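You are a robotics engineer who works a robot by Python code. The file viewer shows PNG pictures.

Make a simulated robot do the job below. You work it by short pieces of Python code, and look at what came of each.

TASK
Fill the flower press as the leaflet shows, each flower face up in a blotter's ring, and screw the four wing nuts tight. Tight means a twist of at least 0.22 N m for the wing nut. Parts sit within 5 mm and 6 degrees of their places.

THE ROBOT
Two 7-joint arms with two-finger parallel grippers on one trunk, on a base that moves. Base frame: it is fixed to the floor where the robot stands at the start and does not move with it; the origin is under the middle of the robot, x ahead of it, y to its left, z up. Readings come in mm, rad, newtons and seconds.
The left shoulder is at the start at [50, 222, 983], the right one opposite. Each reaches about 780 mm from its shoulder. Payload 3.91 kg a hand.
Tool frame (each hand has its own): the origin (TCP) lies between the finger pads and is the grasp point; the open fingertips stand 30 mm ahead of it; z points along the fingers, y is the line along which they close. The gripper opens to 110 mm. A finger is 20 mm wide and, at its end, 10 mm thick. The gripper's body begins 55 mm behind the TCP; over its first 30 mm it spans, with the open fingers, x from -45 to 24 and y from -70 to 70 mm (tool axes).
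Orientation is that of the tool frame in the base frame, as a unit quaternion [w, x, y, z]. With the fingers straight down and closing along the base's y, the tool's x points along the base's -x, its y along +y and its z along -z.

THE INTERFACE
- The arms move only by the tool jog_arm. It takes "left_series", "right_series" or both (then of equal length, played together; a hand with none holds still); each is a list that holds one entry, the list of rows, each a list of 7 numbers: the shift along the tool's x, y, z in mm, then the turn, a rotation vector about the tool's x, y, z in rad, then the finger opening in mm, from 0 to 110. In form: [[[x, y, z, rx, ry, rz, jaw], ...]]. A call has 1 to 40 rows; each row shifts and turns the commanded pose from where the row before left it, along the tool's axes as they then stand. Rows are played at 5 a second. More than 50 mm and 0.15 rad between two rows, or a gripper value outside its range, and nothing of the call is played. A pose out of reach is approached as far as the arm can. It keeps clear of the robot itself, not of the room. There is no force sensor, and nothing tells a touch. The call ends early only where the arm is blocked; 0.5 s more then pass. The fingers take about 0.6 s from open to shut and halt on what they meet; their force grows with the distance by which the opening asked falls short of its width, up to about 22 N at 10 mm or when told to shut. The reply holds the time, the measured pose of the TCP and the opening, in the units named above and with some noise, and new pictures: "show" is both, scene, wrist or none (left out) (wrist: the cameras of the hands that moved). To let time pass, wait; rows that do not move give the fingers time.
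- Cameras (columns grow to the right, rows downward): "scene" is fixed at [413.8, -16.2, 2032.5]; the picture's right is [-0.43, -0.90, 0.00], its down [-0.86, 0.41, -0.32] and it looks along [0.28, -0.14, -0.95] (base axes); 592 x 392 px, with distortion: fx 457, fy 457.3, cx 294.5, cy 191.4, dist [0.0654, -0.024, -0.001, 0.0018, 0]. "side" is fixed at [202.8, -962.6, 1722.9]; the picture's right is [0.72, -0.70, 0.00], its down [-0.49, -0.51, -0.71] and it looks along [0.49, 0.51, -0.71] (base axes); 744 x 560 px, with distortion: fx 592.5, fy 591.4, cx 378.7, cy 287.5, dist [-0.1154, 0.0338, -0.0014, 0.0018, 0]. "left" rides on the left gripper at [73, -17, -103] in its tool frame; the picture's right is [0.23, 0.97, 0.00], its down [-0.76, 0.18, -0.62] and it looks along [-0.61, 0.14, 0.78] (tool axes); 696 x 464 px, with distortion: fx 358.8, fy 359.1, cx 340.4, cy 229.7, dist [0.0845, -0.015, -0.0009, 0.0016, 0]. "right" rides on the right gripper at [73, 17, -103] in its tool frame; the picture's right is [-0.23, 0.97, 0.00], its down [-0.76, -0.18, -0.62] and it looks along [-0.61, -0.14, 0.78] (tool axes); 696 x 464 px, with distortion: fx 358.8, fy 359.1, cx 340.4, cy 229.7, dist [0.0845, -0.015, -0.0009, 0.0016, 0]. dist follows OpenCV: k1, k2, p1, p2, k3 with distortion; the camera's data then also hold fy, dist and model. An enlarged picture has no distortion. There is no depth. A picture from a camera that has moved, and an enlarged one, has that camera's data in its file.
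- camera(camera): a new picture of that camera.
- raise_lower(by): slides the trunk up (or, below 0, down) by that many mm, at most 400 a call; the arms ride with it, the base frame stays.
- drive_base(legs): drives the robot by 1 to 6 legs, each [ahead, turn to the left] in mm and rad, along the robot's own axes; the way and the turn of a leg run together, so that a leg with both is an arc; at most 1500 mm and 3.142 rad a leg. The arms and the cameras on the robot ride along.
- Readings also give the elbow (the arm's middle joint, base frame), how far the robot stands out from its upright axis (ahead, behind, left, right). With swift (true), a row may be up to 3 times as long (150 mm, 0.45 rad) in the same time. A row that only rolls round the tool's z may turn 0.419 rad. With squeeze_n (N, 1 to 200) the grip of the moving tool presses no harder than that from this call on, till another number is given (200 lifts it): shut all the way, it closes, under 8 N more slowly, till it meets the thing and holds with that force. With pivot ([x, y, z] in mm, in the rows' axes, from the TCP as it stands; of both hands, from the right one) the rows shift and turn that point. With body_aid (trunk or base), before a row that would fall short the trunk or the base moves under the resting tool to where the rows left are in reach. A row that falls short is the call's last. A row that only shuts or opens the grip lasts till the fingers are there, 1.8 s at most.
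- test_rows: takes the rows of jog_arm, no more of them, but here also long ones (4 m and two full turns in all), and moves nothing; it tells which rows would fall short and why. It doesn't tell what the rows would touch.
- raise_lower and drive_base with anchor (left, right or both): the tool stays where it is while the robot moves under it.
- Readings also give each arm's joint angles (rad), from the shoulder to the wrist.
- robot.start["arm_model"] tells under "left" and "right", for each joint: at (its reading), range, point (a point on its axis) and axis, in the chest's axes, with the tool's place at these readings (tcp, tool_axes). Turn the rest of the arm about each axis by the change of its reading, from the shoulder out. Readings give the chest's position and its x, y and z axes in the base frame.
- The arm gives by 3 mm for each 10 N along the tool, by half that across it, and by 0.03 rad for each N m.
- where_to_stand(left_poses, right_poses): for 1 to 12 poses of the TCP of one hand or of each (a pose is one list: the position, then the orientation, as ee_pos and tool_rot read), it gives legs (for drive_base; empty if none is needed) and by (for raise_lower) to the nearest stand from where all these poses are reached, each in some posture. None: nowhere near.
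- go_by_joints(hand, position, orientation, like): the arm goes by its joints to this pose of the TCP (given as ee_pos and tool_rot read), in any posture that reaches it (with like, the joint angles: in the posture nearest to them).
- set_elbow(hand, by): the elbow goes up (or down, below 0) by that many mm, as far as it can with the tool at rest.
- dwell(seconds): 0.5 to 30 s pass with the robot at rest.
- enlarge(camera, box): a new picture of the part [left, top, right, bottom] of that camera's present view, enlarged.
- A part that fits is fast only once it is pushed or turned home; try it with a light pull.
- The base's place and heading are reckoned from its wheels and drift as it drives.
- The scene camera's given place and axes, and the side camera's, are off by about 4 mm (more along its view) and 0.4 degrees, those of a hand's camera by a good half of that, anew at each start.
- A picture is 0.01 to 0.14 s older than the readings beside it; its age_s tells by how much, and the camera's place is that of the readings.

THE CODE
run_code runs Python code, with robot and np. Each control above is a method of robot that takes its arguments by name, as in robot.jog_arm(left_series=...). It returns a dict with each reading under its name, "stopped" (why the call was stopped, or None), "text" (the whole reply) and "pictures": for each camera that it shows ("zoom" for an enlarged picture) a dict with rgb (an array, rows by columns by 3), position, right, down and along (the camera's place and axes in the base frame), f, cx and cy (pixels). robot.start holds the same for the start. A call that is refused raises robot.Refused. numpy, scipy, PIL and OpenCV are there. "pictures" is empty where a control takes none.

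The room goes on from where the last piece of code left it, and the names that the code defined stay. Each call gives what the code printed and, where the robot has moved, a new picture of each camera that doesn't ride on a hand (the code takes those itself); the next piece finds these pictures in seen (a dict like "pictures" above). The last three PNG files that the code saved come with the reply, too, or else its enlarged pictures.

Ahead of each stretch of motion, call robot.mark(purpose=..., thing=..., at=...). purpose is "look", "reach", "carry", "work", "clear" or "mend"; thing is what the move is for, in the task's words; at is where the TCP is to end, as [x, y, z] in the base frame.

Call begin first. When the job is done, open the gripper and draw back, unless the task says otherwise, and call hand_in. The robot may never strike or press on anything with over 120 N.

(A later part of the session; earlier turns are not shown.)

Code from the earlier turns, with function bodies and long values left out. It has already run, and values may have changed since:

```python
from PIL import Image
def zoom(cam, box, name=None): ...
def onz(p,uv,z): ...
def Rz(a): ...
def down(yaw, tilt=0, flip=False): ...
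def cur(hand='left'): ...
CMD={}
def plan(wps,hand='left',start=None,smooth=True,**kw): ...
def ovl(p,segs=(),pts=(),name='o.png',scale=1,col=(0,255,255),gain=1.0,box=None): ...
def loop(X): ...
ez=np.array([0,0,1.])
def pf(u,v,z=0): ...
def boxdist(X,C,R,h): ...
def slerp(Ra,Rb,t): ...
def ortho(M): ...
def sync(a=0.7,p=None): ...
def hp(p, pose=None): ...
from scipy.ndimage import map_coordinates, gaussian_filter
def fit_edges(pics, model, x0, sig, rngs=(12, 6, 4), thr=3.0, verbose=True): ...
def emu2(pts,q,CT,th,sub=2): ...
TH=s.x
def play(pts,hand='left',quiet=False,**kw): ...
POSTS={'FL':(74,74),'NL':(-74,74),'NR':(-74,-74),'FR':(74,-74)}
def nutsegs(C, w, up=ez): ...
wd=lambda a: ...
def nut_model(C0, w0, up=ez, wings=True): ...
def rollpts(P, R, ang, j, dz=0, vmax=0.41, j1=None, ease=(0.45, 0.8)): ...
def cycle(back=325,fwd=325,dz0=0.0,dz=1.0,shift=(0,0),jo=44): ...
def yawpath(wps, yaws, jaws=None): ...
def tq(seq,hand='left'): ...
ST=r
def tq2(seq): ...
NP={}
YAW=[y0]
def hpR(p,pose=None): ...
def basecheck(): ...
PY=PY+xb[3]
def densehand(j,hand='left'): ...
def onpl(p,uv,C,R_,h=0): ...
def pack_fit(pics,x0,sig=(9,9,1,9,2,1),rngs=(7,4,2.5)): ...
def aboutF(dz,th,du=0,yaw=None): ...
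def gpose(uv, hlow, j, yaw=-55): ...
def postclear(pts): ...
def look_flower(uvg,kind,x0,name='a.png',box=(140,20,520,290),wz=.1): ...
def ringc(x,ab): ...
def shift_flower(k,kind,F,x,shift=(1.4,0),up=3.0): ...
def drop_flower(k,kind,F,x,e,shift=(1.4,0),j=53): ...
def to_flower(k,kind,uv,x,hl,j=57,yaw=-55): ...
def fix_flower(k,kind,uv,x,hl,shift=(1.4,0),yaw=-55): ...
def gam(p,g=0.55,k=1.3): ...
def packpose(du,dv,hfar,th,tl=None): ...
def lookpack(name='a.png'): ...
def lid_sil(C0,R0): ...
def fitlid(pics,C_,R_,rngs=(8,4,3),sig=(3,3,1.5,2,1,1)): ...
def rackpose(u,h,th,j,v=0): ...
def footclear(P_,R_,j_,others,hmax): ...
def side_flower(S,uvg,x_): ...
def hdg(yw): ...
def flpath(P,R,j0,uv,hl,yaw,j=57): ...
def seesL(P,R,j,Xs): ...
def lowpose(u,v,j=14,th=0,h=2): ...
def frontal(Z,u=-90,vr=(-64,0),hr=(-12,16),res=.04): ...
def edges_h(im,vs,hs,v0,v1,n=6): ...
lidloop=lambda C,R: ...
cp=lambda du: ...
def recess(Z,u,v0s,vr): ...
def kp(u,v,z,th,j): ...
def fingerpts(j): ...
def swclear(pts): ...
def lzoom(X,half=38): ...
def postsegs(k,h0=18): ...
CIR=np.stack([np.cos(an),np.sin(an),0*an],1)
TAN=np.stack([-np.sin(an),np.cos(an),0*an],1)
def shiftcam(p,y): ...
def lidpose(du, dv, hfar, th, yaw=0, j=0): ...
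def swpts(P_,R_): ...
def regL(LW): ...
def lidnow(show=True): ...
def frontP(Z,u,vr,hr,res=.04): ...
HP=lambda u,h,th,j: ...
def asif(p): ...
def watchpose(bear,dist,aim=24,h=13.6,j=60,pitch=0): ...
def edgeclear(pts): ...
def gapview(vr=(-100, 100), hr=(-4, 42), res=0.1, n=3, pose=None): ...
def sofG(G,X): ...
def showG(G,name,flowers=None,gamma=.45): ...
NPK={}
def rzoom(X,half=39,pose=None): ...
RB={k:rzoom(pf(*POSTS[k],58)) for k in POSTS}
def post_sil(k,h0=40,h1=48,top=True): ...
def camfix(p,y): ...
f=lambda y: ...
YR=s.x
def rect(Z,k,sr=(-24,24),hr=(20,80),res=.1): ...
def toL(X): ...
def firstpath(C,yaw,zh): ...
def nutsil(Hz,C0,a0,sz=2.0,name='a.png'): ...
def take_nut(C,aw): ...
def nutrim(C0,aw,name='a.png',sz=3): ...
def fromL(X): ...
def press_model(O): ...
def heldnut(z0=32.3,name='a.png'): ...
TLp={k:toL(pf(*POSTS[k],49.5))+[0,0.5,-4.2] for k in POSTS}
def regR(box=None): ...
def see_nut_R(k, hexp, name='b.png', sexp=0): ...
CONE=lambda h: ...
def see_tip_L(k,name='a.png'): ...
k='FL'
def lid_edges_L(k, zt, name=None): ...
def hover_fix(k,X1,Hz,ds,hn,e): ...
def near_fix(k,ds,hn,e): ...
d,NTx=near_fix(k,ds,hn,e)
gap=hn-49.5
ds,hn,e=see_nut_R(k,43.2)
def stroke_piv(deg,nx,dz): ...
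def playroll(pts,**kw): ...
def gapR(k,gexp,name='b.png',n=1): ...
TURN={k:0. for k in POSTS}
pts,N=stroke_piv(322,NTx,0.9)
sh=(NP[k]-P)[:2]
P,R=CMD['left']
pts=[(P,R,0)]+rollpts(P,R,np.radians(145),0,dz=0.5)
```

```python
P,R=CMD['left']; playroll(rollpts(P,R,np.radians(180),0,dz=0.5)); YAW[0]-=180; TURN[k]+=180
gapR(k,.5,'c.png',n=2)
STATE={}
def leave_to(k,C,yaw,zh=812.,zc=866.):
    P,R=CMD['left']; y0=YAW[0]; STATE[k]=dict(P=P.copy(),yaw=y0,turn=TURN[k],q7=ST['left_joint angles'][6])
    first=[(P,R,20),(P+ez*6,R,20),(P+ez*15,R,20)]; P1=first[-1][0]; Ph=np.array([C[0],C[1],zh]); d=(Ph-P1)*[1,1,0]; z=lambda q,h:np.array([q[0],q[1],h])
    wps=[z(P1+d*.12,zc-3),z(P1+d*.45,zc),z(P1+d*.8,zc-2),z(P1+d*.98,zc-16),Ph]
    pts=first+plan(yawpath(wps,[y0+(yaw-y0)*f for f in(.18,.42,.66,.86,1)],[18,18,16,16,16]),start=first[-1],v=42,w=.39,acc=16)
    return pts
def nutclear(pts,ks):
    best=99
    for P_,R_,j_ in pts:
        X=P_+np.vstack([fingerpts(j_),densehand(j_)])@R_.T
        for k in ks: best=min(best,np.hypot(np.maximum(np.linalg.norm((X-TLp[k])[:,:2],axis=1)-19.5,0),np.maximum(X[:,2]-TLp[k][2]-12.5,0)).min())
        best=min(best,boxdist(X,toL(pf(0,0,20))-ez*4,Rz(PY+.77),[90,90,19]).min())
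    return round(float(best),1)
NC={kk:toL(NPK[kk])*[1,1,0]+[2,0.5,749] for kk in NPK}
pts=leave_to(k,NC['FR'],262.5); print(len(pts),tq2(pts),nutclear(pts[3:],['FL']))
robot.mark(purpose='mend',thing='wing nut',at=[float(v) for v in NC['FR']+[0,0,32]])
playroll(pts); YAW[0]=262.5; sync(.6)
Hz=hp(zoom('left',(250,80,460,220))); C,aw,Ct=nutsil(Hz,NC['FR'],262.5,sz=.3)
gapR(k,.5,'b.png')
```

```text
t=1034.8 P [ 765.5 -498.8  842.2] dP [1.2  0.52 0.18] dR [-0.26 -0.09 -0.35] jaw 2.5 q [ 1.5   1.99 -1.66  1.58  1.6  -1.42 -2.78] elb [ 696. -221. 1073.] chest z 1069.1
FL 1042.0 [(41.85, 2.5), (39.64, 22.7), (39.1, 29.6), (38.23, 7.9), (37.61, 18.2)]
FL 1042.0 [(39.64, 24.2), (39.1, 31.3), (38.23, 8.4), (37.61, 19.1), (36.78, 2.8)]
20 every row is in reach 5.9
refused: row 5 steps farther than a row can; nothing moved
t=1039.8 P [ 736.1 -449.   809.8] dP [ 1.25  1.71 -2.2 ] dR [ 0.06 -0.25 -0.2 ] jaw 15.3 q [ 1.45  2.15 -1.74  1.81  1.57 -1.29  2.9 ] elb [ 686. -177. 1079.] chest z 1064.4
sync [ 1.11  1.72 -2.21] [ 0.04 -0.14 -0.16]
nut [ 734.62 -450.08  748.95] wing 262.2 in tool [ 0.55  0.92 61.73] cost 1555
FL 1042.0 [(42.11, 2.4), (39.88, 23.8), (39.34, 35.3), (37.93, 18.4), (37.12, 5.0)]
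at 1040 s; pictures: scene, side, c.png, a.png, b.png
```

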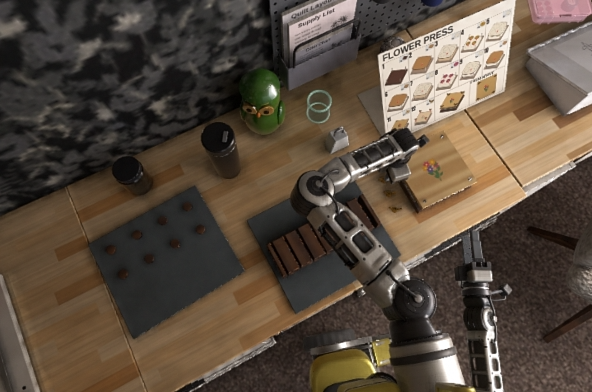

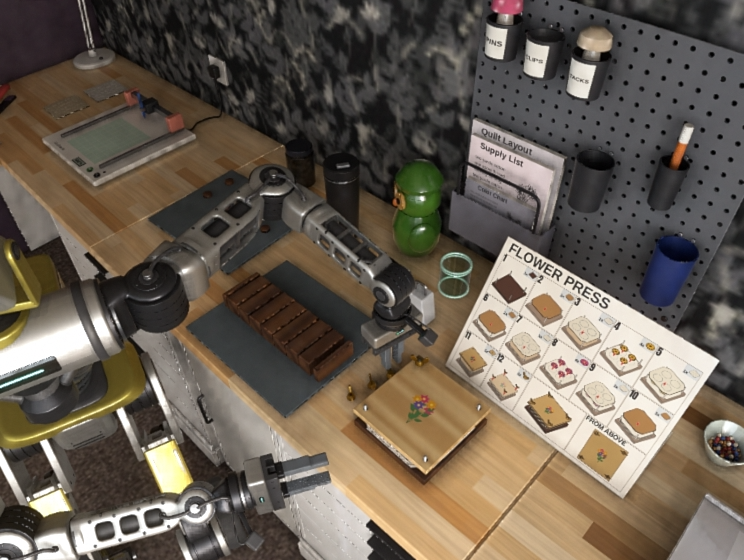

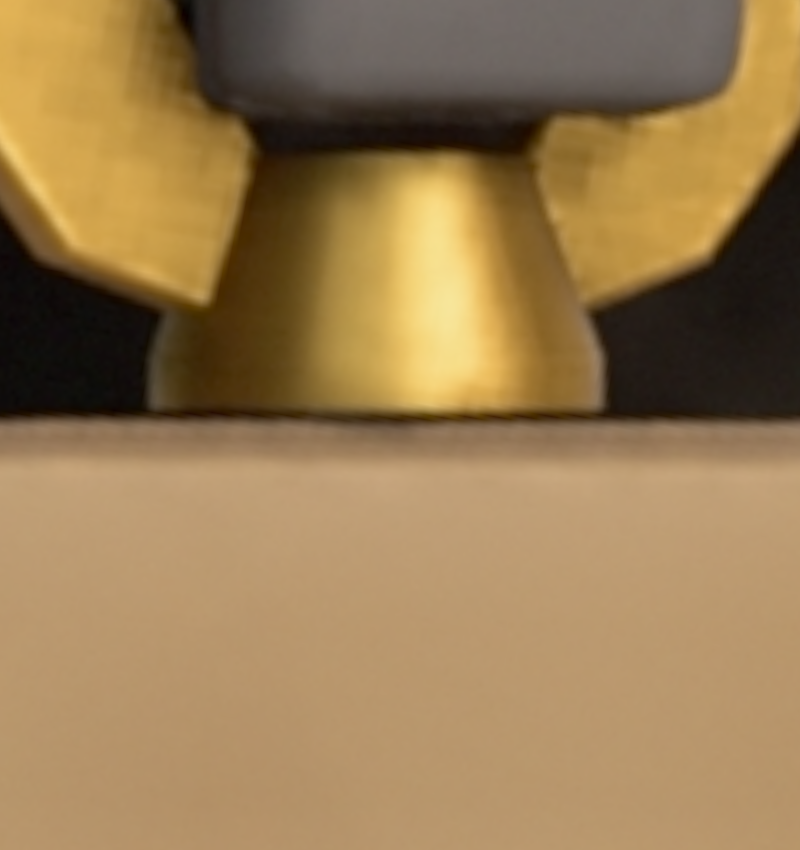

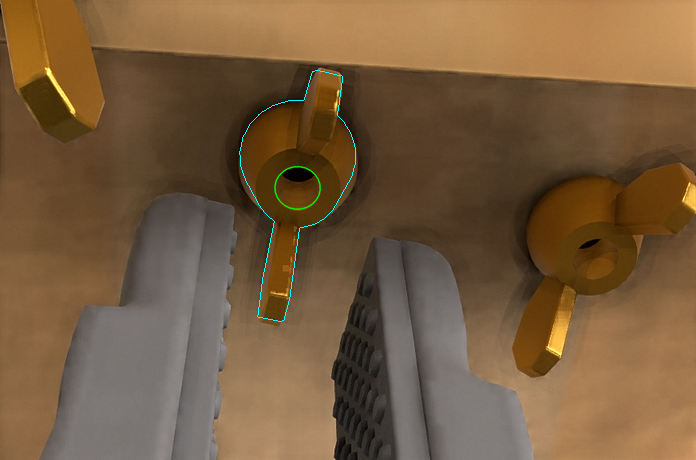

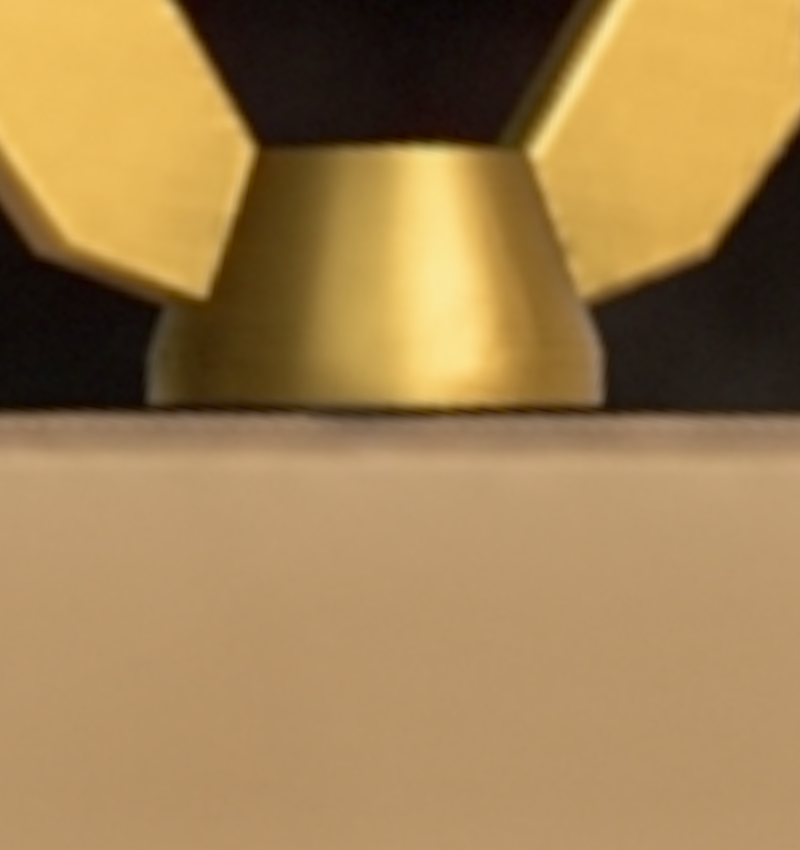

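```python
def pick_nut(C,aw):
    Rn=down(aw,0,True); Pg=C-Rn@[0.0,-0.1,33.0]; YAW[0]=aw
    play(plan([(Pg+ez*10,Rn,16),(Pg,Rn,16)],v=12,acc=6),quiet=True)
    Hz=hp(zoom('left',(255,95,435,215))); C2,a2,Ct=nutsil(Hz,C,aw,name='c.png')
    assert 30.6<Ct[2]<37 and np.linalg.norm(Ct[:2])<3.5
    P,R=CMD['left']; e_=Ct-[0,-.1,32.0]; e_=e_ if np.linalg.norm(e_)>.9 else e_*0; P1=P+R@e_
    play(([(P1,R,16)]*2 if e_.any() else [])+[(P1,R,0)],quiet=True); print('opening',ST['left_opening']); assert 1.5<ST['left_opening']<4
def carry_nut(k,yaw,others):
    P,R=CMD['left']; Ph=TLp[k]+ez*(43.3+23); R1=down(yaw,0,True); z=lambda q,h:np.array([q[0],q[1],h]); d=Ph-P
    wps=[(P+ez*30,R,0),(z(P+d*.02,850),R,0),(z(P+d*.12,876),slerp(R,R1,.2),0),(z(P+d*.55,884),slerp(R,R1,.6),0),(z(P+d*.93,877),R1,0),(Ph,R1,0)]
    pts=plan(wps,v=36,acc=10); s=tq(pts)
    cl=min(np.hypot(max(np.linalg.norm((p[0]-TLp[o_])[:2])-19.5-19.5,0),max(p[0][2]-44-TLp[o_][2]-12.5,0)) for p in pts for o_ in others)
    print(len(pts),s,'clear of other nuts',round(cl,1)); assert 'every' in s and cl>5
    robot.mark(purpose='mend',thing='wing nut',at=[float(v) for v in TLp[k]+ez*35])
    play(pts); YAW[0]=yaw; sync(0.5)
print(TLp)
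for kk in('FR','NR','NL'): TLp[kk]=TLp[kk]+(TLp['FL']-(toL(pf(74,74,49.5))+[0,.5,-4.2]))*[1,1,.7]
pick_nut(C,aw)
k='FR'; carry_nut(k,262.,['FL'])
X1,Hz=see_tip_L(k); ds,hn,e=see_nut_R(k,72.5)
```

```text
{'FL': array([ 764.27, -499.25,  808.62]), 'NL': array([ 615.62, -503.02,  805.69]), 'NR': array([ 620.28, -650.95,  805.69]), 'FR': array([ 768.21, -646.29,  805.69])}
nut [ 734.97 -445.46  741.8 ] wing 264.1 in tool [-4.63  0.17 40.15] cost 4665
Traceback (most recent call last):
  File "code343", line 18, in <module>
    pick_nut(C,aw)
    ~~~~~~~~^^^^^^
  File "code343", line 5, in pick_nut
    assert 30.6<Ct[2]<37 and np.linalg.norm(Ct[:2])<3.5
           ^^^^^^^^^^^^^^^^^^^^^^^^^^^^^^^^^^^^^^^^^^^^
AssertionError
at 1041 s; pictures: scene, side, c.png
```

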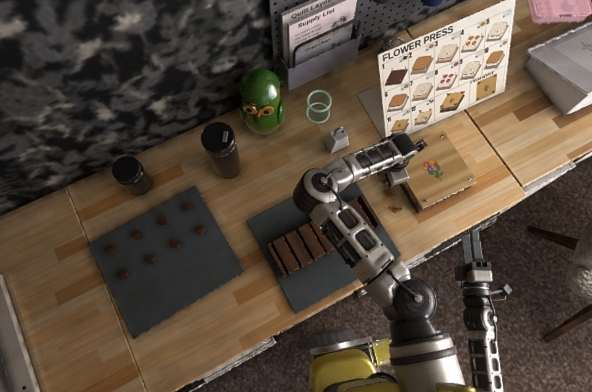

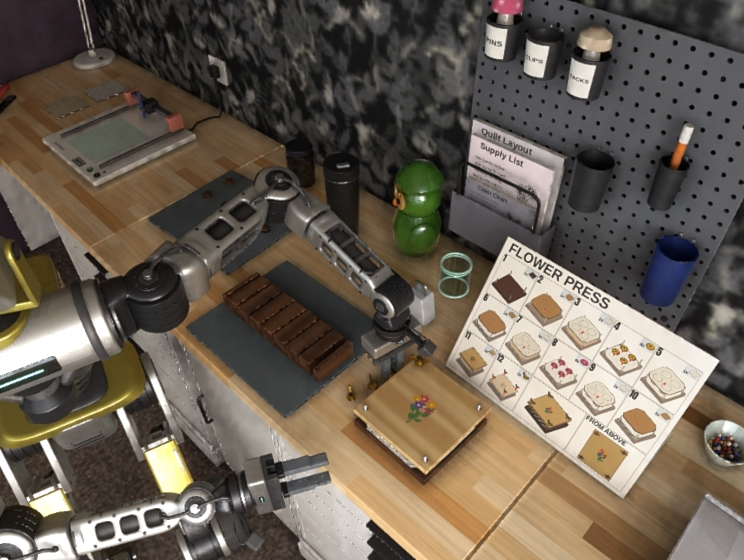

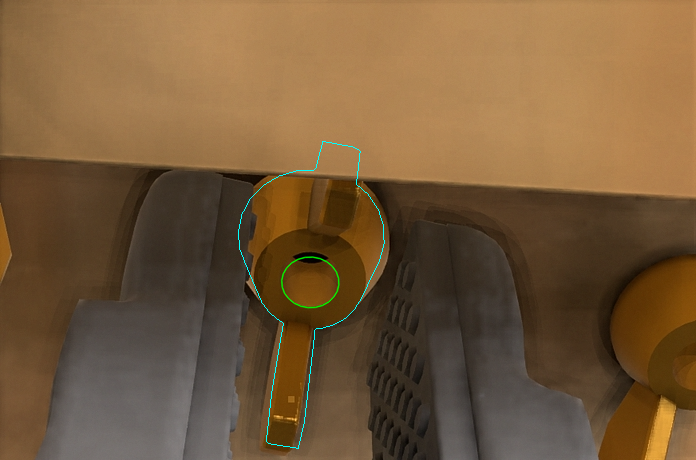

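```python
def rim_in_tool(z0=33.,name='c.png'):
    P,R=CMD['left']; Hz=hp(zoom('left',(270,100,410,220))); C0=P+R@[0,-.1,z0]; m0=nut_model(C0,wd(YAW[0]))
    x=fit_edges([Hz],m0,[0,0,0,0],(3,3,.01,.01),rngs=(10,6,4),thr=1.0,verbose=False); a=R.T@(C0+x[:3]-P)
    x2=fit_edges([Hz],m0,x,(3,3,4,.01),rngs=(4,3),thr=1.0,verbose=False); b=R.T@(C0+x2[:3]-P)
    print('rim in tool, height fixed',a.round(2),'free',b.round(2)); ovl(Hz,nutsegs(C0+x[:3],wd(YAW[0]))[:40],name=name,gain=1.7,scale=1.2); return a,b
a,b=rim_in_tool(); print(cur()[0]-CMD['left'][0],CMD['left'][0])
```

```text
rim in tool, height fixed [-0.4  -0.78 33.  ] free [-1.33 -0.57 34.74]
[-0.92 -0.44  1.45] [ 734.52 -450.06  781.95]
at 1041 s; pictures: c.png
```

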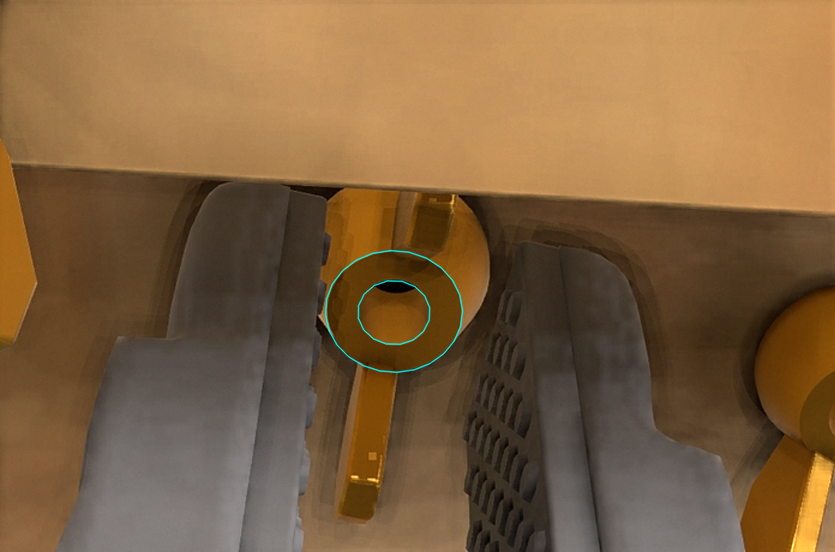

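```python
P,R=CMD['left']; P1=P+R@[-.5,-.6,1.2]
play([(P1,R,16),(P1,R,16),(P1,R,0)],quiet=True); print('opening',ST['left_opening']); assert 1.5<ST['left_opening']<4
k='FR'; carry_nut(k,262.,['FL'])
X1,Hz=see_tip_L(k); ds,hn,e=see_nut_R(k,72.5)
```

```text
opening 3.0
11 every row is in reach clear of other nuts 7.0
t=1044.7 P [ 768.3 -648.2  875.3] dP [-0.63 -1.02  1.26] dR [ 0.25  0.06 -0.19] jaw 3.0 q [ 1.43  1.46 -1.43  0.95  1.56 -1.57  2.73] elb [ 672. -376. 1068.] chest z 1071.3
sync [-0.94 -0.98  0.95] [ 0.21  0.14 -0.28]
tip [ 769.55 -647.74  807.74] in tool [ 0.03 -1.19 66.77]
FR right camera: post [ 1.24 -0.23 -0.16] nut [-0.46  1.16  0.18] => nut off post sideways -1.7 base above tip 24.4
at 1045 s; pictures: scene, side, a.png, b.png
```

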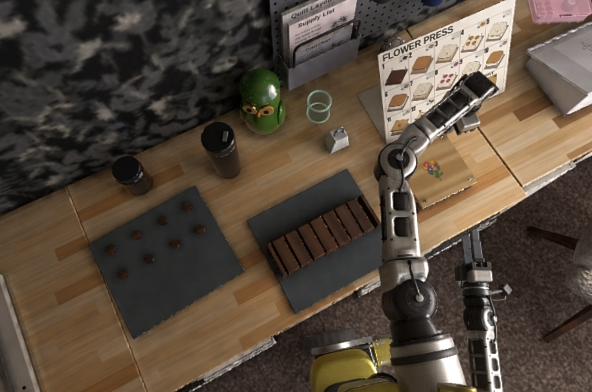

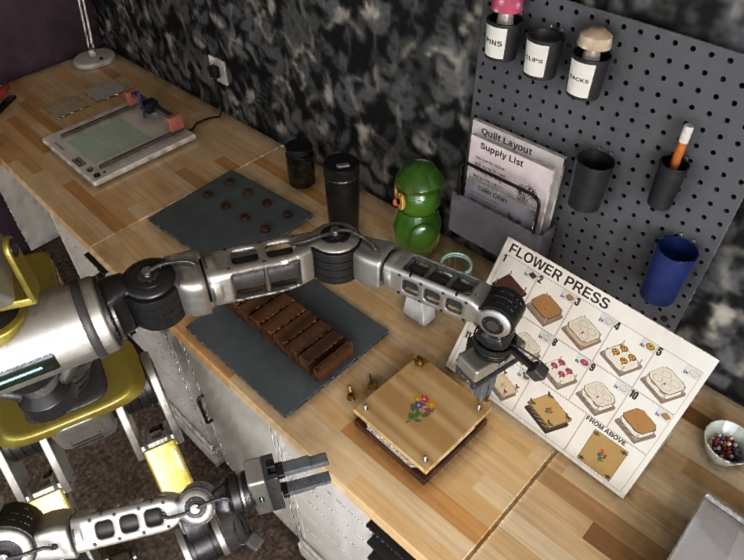

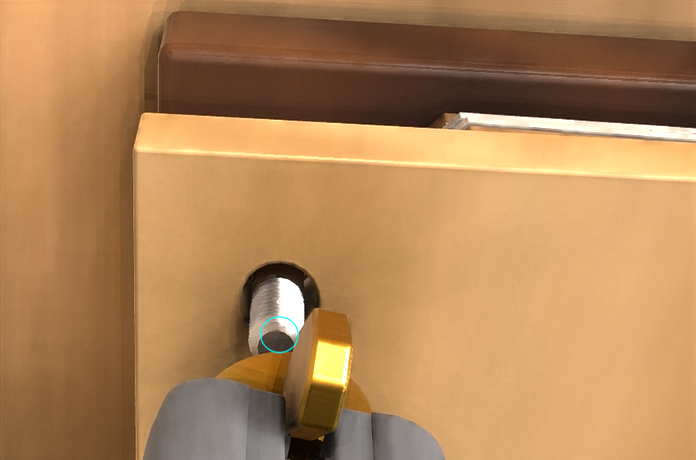

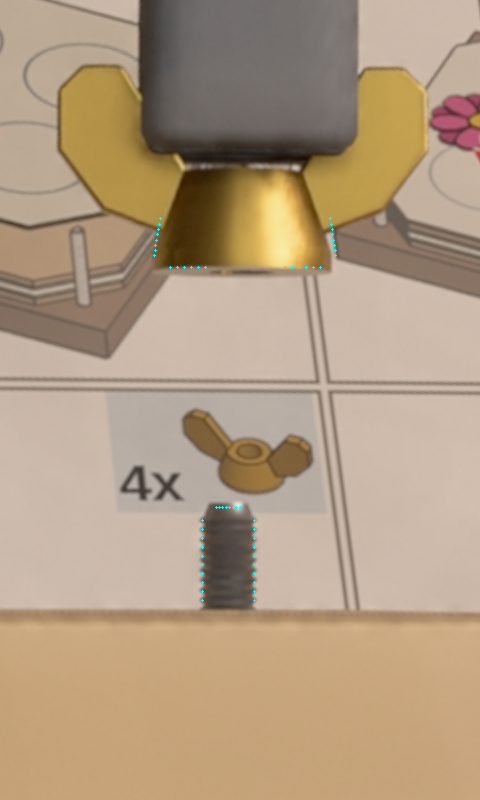

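```python
def tip_pick(Hz,uv,k):
    X0=onz(Hz,np.array(uv,float),TLp[k][2]); x=fit_edges([Hz],lambda x,p:(X0+[x[0],x[1],0]+CIR*2,TAN),[0,0,0],(.3,.3,1),rngs=(3,3),thr=1.5,verbose=False); X1=X0+[x[0],x[1],0]
    ovl(Hz,loop(X1+CIR*2),name='c.png',gain=1.0,box=(180,240,400,420),scale=3); return X1
X1=tip_pick(Hz,(276,349),k)
d,NTx=hover_fix(k,X1,Hz,ds,hn,e); assert np.linalg.norm(d)<3.5
P,R=CMD['left']; gap=hn-49.5-.3
play(plan([(P+d*.9-ez*gap*.45,R,0),(P+d-ez*(gap-2.4),R,0)],v=9,acc=4))
ds,hn,e=see_nut_R(k,51.9); d,NTx=near_fix(k,ds,hn,e)
```

```text
tip in tool [-1.96 -1.12 67.7 ] move [1.24 1.5  0.  ] nut x in tool -0.3 edge offset [ 0.08 -0.49  0.  ]
t=1045.8 P [ 769.4 -647.1  852. ] dP [-0.3  -0.93 -0.82] dR [ 0.14 -0.01  0.02] jaw 3.0 q [ 1.37  1.46 -1.45  0.94  1.6  -1.5   2.72] elb [ 674. -377. 1064.] chest z 1071.3
FR right camera: post [ 1.01  0.03 -0.16] nut [-0.29 -0.02  1.28] => nut off post sideways -1.31 base above tip 2.35
tip in tool [-0.37  0.59 45.65] move [-0.49  1.42  0.  ] nut x in tool 0.97
at 1046 s; pictures: scene, side, c.png, b.png, a.png
```

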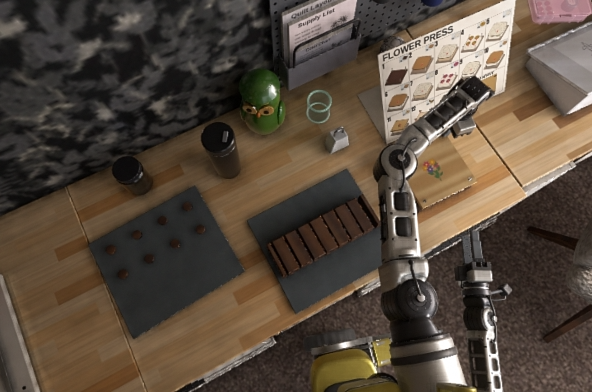

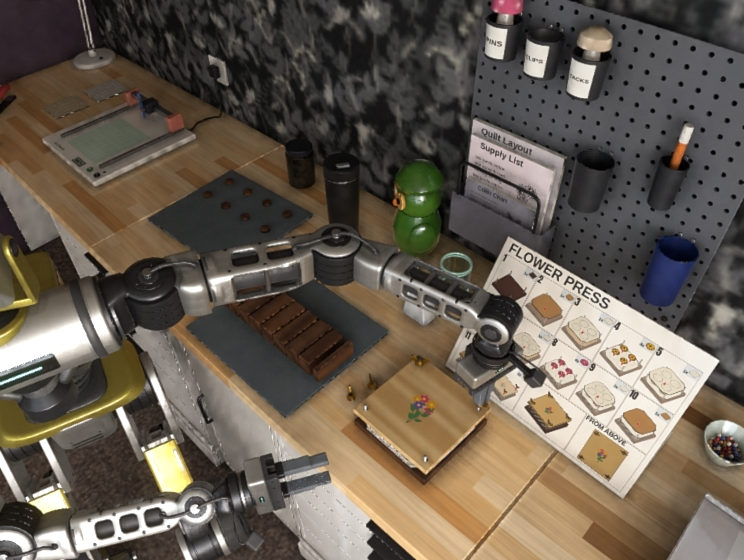

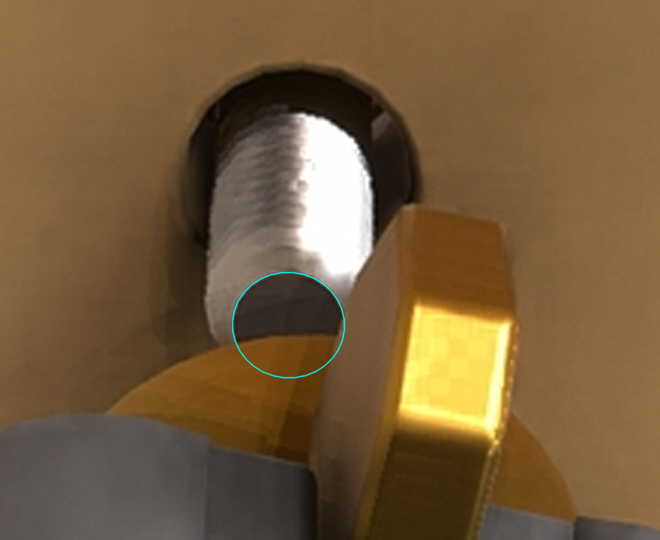

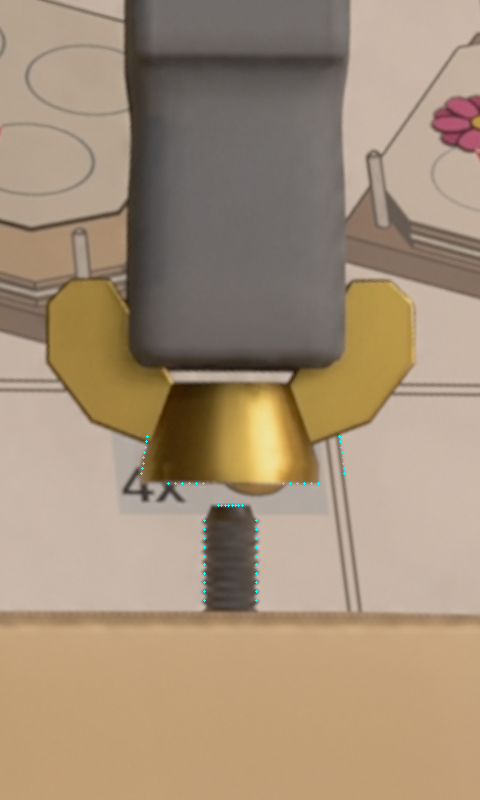

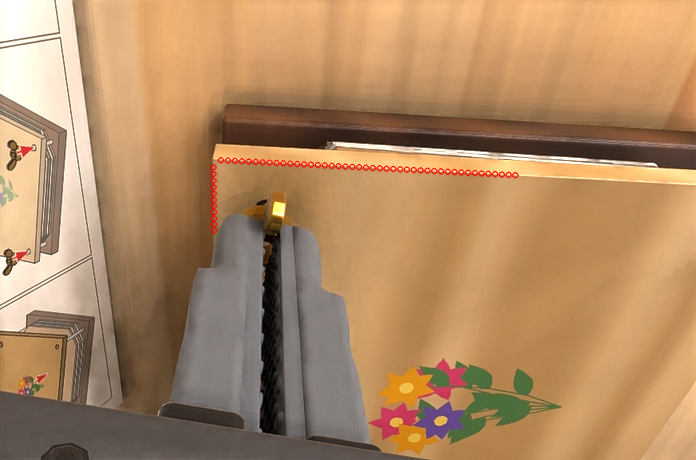

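```python
P,R=CMD['left']; d=R@[0,0.45,0]; gap=2.3; NTx=-0.3
play([(P+d*.8-ez*1.2,R,0),(P+d-ez*3.2,R,0),(P+d-ez*5.6,R,0),(P+d-ez*7.8,R,0),(P+d-ez*9.4,R,0),(P+d-ez*(gap+8.2),R,0)])
gapR(k,3,'a.png')
Z=camfix(hpR(zoom('right',RB[k])),YR); im,ss,hs=rect(Z,k,(-24,24),(20,80)); Image.fromarray(np.clip(255*(im/255.)**.7,0,255).astype(np.uint8)).save('b.png')
```

```text
t=1047.2 P [ 770.  -645.8  843.5] dP [0.75 0.31 1.18] dR [ 0.06 -0.08  0.02] jaw 3.0 q [ 1.35  1.46 -1.46  0.94  1.61 -1.47  2.72] elb [ 668. -376. 1063.] chest z 1071.4
FR 0.0 [(45.73, 6.8), (41.88, 62.3), (38.55, 48.6), (37.67, 9.5), (37.09, 20.8)]
at 1047 s; pictures: scene, side, a.png, b.png
```

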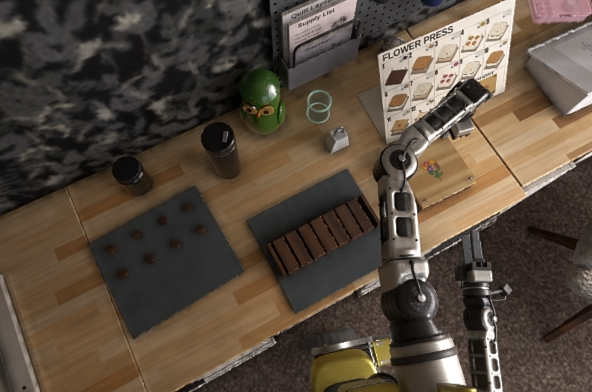

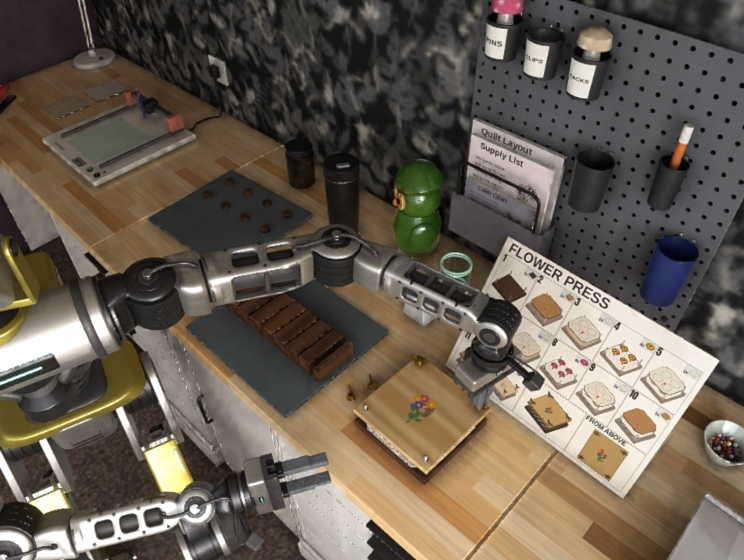

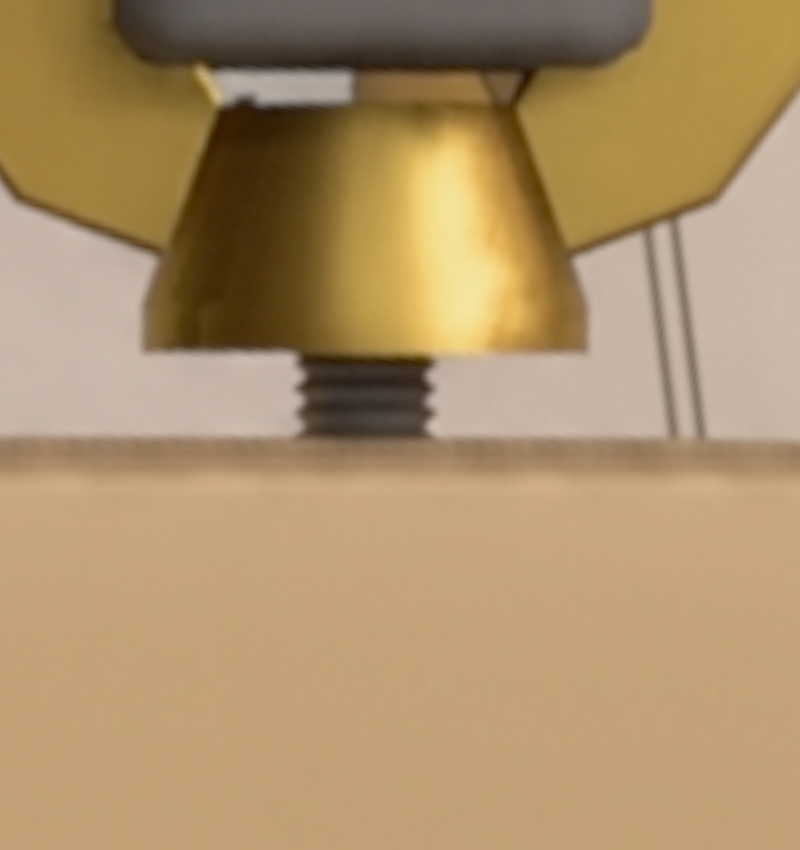

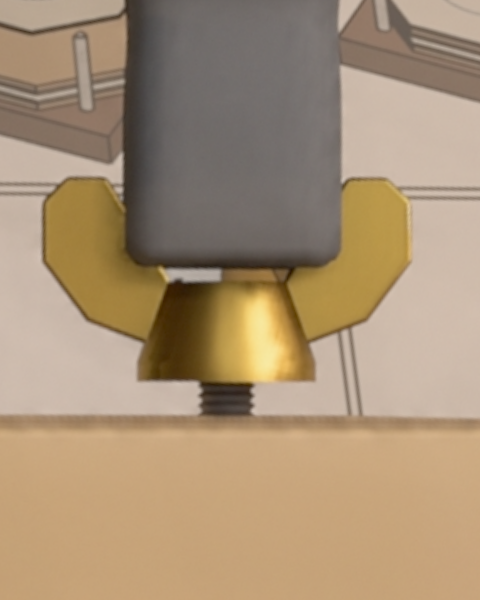

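```python
pts,N=stroke_piv(316,NTx,1.0); print(tq2(pts)); NP[k]=N*[1,1,0]
playroll(pts); YAW[0]-=316; TURN[k]+=316
gapR(k,2.4,'a.png')
P,R=CMD['left']; sh=(NP[k]-P)[:2]
pts=cycle(shift=sh,dz0=-0.3,fwd=0)[:-1]; print(tq2(pts)); playroll(pts); YAW[0]+=325
gapR(k,2.4,'b.png')
```

```text
every row is in reach
t=1050.6 P [ 769.  -647.   843.2] dP [-0.49 -0.88  1.88] dR [ 0.05 -0.02  0.39] jaw 3.0 q [ 1.25  1.45 -1.34  0.94  1.59 -1.48 -2.79] elb [ 673. -379. 1059.] chest z 1071.0
FR 316.0 [(45.98, 7.2), (41.11, 65.6), (38.64, 55.2), (37.8, 10.0), (37.24, 22.1)]
every row is in reach
t=1054.6 P [ 769.2 -646.7  842.1] dP [-0.19 -0.88  0.48] dR [-0.19  0.01 -0.05] jaw 44.1 q [ 1.09  1.45 -1.16  0.94  1.56 -1.49  2.88] elb [ 672. -377. 1056.] chest z 1074.1
FR 316.0 [(45.78, 2.4), (42.76, 2.9), (41.45, 53.7), (38.97, 41.8), (37.65, 18.1)]
at 1055 s; pictures: scene, side, a.png, b.png
```

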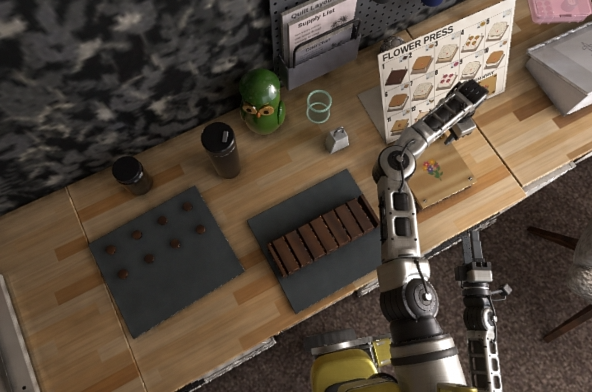

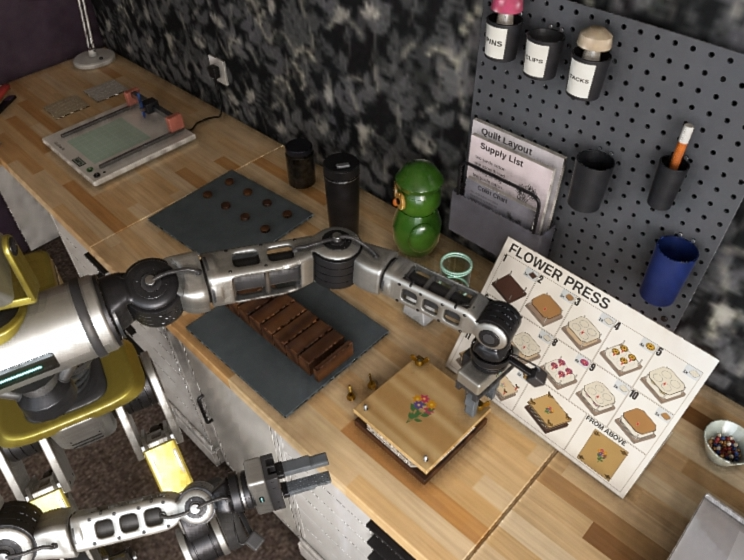

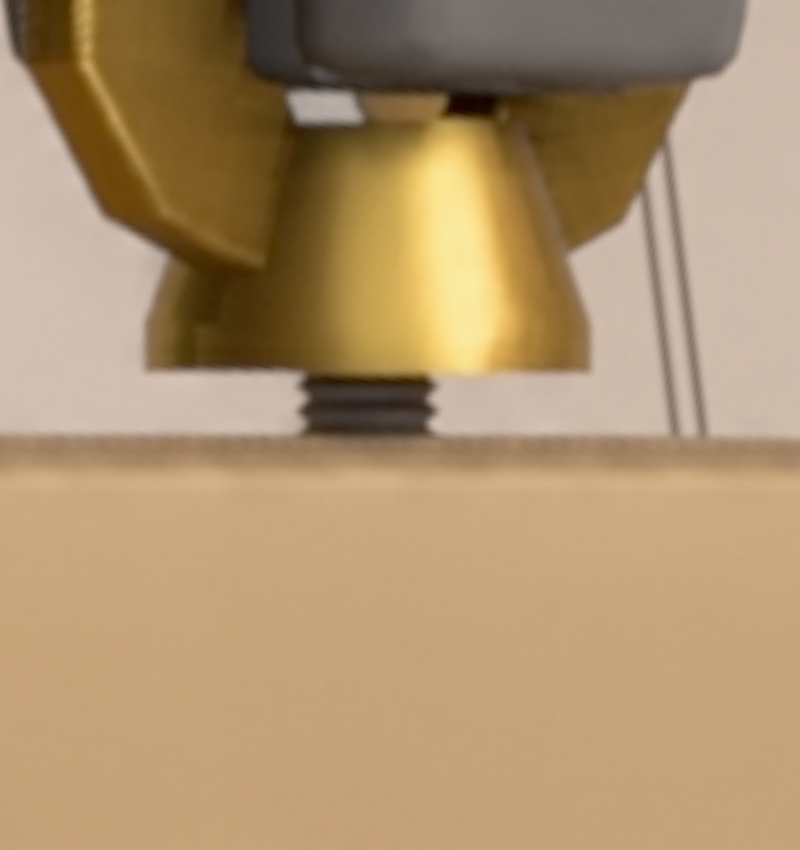

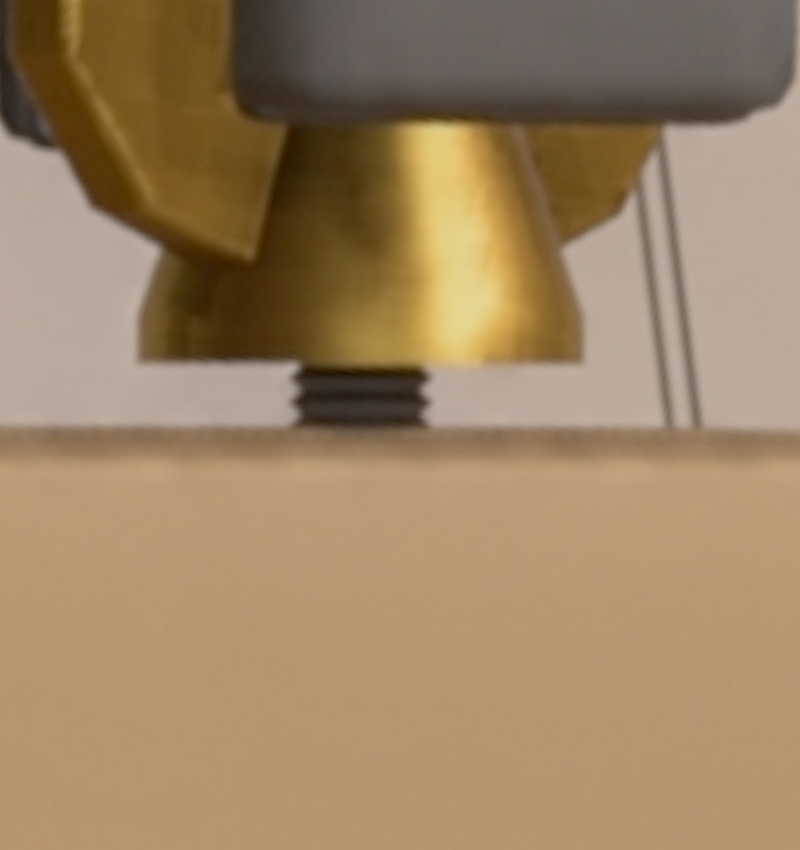

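```python
P,R=CMD['left']; P1=P+ez*2.0
pts=[(P1,R,38),(P1,R,0)]+rollpts(P1,R,np.radians(325),0,dz=0.9); playroll(pts); YAW[0]-=325; TURN[k]+=360
gapR(k,1.5,'a.png'); assert ST['left_opening']<4
pts=cycle(dz0=0.0,dz=1.0); playroll(pts); TURN[k]+=360
gapR(k,.5,'b.png',n=2)
```

```text
t=1058.8 P [ 769.9 -647.   840.6] dP [ 0.51 -1.18 -2.12] dR [-0.   -0.12 -0.12] jaw 2.4 q [ 1.02  1.45 -1.07  0.95  1.54 -1.5  -2.79] elb [ 673. -375. 1052.] chest z 1075.0
FR 676.0 [(45.36, 6.4), (40.49, 68.7), (39.01, 57.9), (37.69, 24.5), (36.86, 4.7)]
t=1066.8 P [ 767.7 -645.9  840.1] dP [-1.69 -0.08 -1.62] dR [ 0.15  0.18 -0.12] jaw 2.4 q [ 0.93  1.43 -0.96  0.93  1.52 -1.51 -2.8 ] elb [ 670. -374. 1051.] chest z 1076.7
FR 1036.0 [(39.19, 43.3), (38.72, 39.1), (37.91, 8.7), (37.33, 17.3), (36.53, 4.0)]
FR 1036.0 [(39.19, 49.9), (38.72, 45.1), (37.91, 9.7), (37.34, 20.1), (36.51, 4.9)]
at 1067 s; pictures: scene, side, a.png, b.png
```

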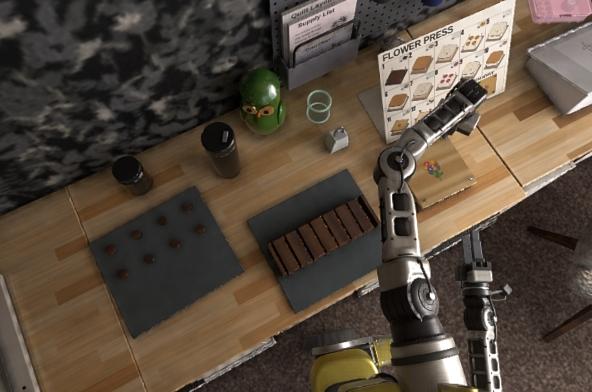

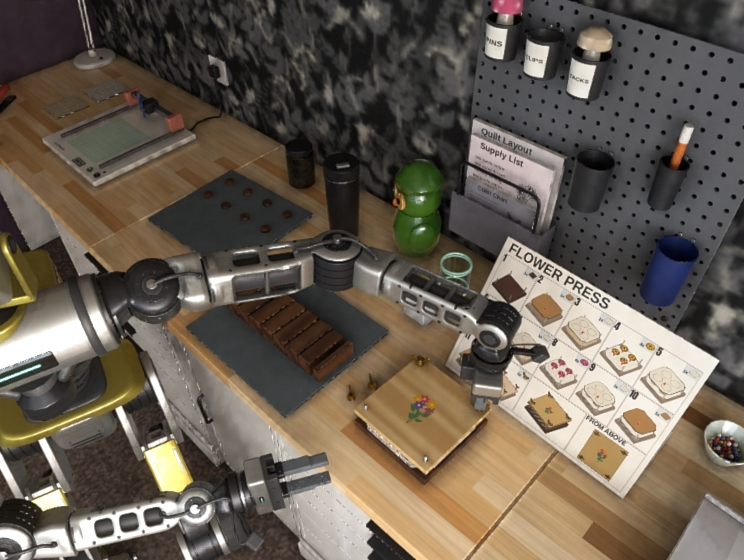

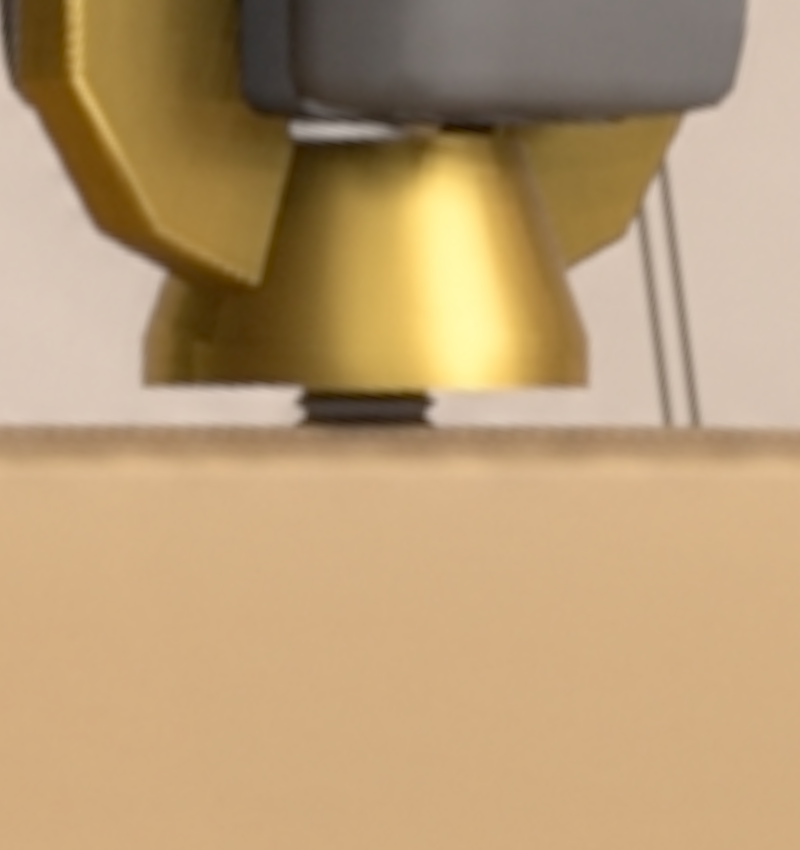

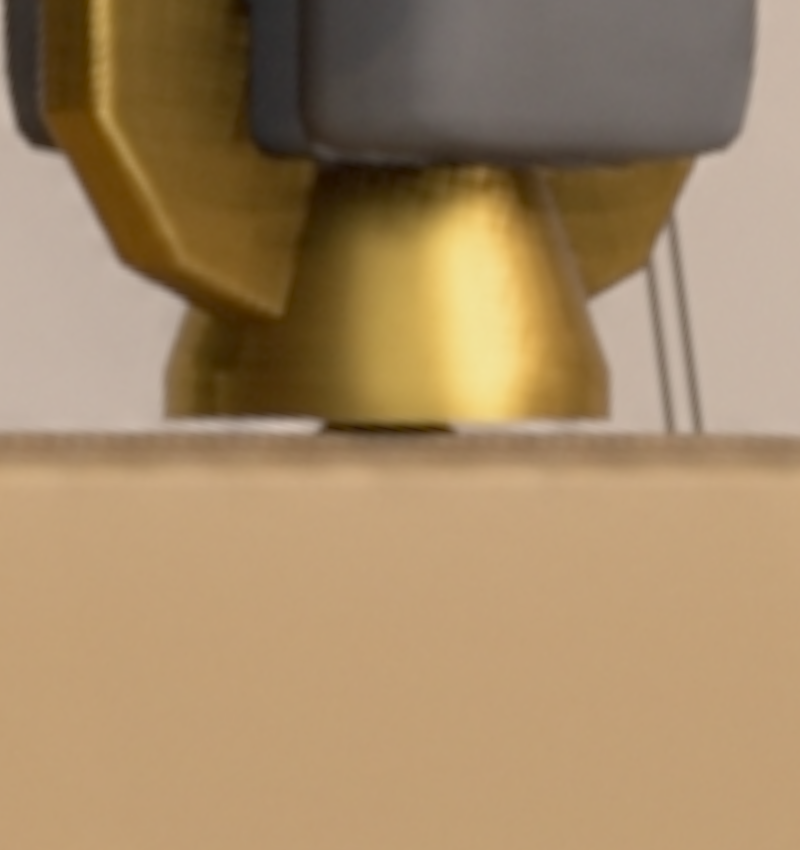

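```python
ZG={'FR':841.4}
pts=leave_to(k,NC['NL'],243.); print(len(pts),tq2(pts),nutclear(pts[4:],['FL','FR']))
robot.mark(purpose='mend',thing='wing nut',at=[float(v) for v in NC['NL']+[0,0,32]])
play(pts,swift=True); YAW[0]=243.; sync(.6)
Hz=hp(zoom('left',(250,80,460,220))); C,aw,Ct=nutsil(Hz,NC['NL'],243.,sz=.3)
```

```text
19 every row is in reach 9.3
t=1071.3 P [ 689.2 -444.3  810.2] dP [-1.22 -0.63 -1.8 ] dR [-0.06  0.1   0.09] jaw 16.8 q [ 0.48  2.16 -1.35  1.98  1.91 -0.71  2.63] elb [ 667. -251. 1217.] chest z 1079.2
sync [-0.48 -0.49 -1.79] [-0.02  0.19  0.08]
nut [ 689.35 -441.76  748.83] wing 242.4 in tool [-1.67  1.59 62.1 ] cost 1802
at 1071 s; pictures: scene, side, a.png
```

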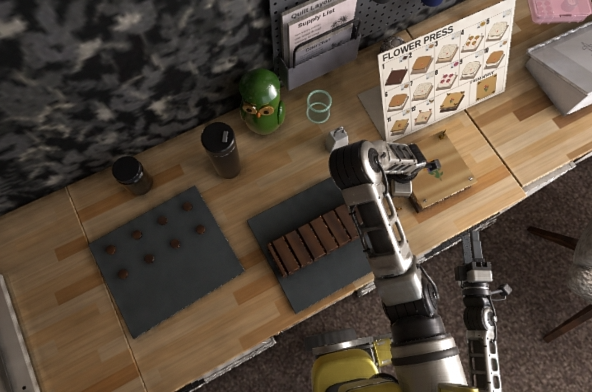

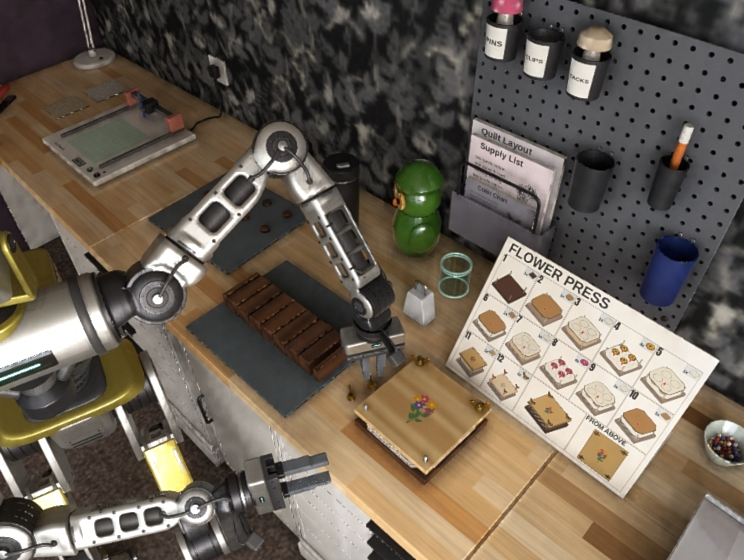

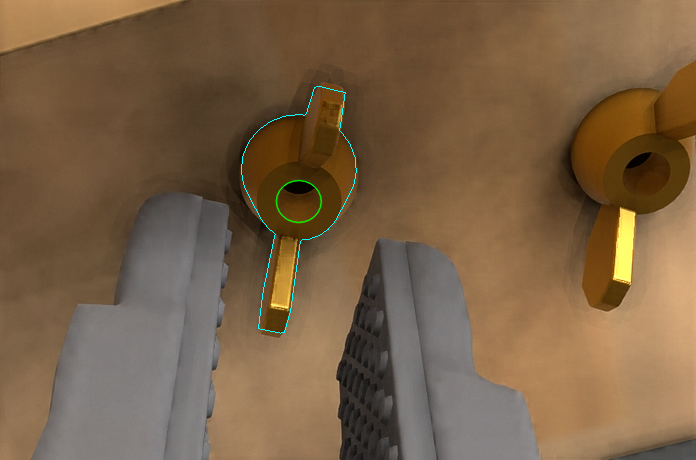

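```python
def pick_nut(C,aw):
    Rn=down(aw,0,True); Pg=C-Rn@[0.0,-0.1,32.8]; YAW[0]=aw
    play(plan([(Pg+ez*10,Rn,16),(Pg,Rn,16)],v=12,acc=6))
    a,b=rim_in_tool(); zz=0.5*(b[2]-1.5)+0.5*(cur()[0][2]-749.3); Ct=a+(b-a)*((zz-a[2])/(b[2]-a[2]) if abs(b[2]-a[2])>.2 else 0); print('hub in tool',Ct.round(2))
    assert 30.6<Ct[2]<36 and np.linalg.norm(Ct[:2])<3
    P,R=CMD['left']; e_=Ct-[0,-.1,32.2]; e_=e_ if np.linalg.norm(e_)>1.0 else e_*0; P1=P+R@e_
    play(([(P1,R,16)]*2 if e_.any() else [])+[(P1,R,0)],quiet=True); print('opening',ST['left_opening']); assert 1.5<ST['left_opening']<4
def q7_at(P1,yaw):
    P,R=CMD['left']; pts=plan([(np.array([P[0],P[1],880.]),R,0),(P1,down(yaw,0,True),0)],v=36,acc=10)
    o=emu2(pts,ST['left_joint angles'],(np.array(ST['chest position']),ortho(np.array(ST['chest axes']).T)),TH); return o[-1][0]
pick_nut(C,aw)
k='NR'; q=q7_at(TLp[k]+ez*40,250); yaw=250+np.degrees(2.75-q[6]); print(q.round(2),yaw)
carry_nut(k,float(yaw),['FL','FR'])
X1,Hz=see_tip_L(k); ds,hn,e=see_nut_R(k,72.5)
```

```text
t=1072.5 P [ 689.7 -443.   780.7] dP [ 0.44 -1.28 -0.93] dR [0.04 0.16 0.05] jaw 16.8 q [ 0.46  2.12 -1.38  1.96  1.87 -0.66  2.65] elb [ 668. -260. 1196.] chest z 1071.2
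rim in tool, height fixed [ 0.07  0.44 33.  ] free [ 0.2   0.41 32.75]
hub in tool [ 0.92  0.24 31.32]
opening 2.7
[ 0.35  1.29 -0.18  1.5   1.29 -1.73  3.  ] 235.56318243608865
11 every row is in reach clear of other nuts 51.8
t=1076.2 P [ 620.3 -651.8  874.1] dP [-0.7   0.03  0.06] dR [ 0.    0.   -0.02] jaw 2.7 q [-0.48  1.82  0.22  1.51  1.81 -1.32  2.77] elb [ 667. -375. 1132.] chest z 1072.6
sync [-0.32  0.01 -0.48] [-0.04  0.03  0.08]
tip [ 621.94 -652.89  807.74] in tool [ 0.22 -1.51 66.06]
NR right camera: post [0.41 0.11 0.21] nut [-0.4   0.52 -0.2 ] => nut off post sideways -0.82 base above tip 23.41
at 1076 s; pictures: scene, side, c.png, a.png, b.png
```

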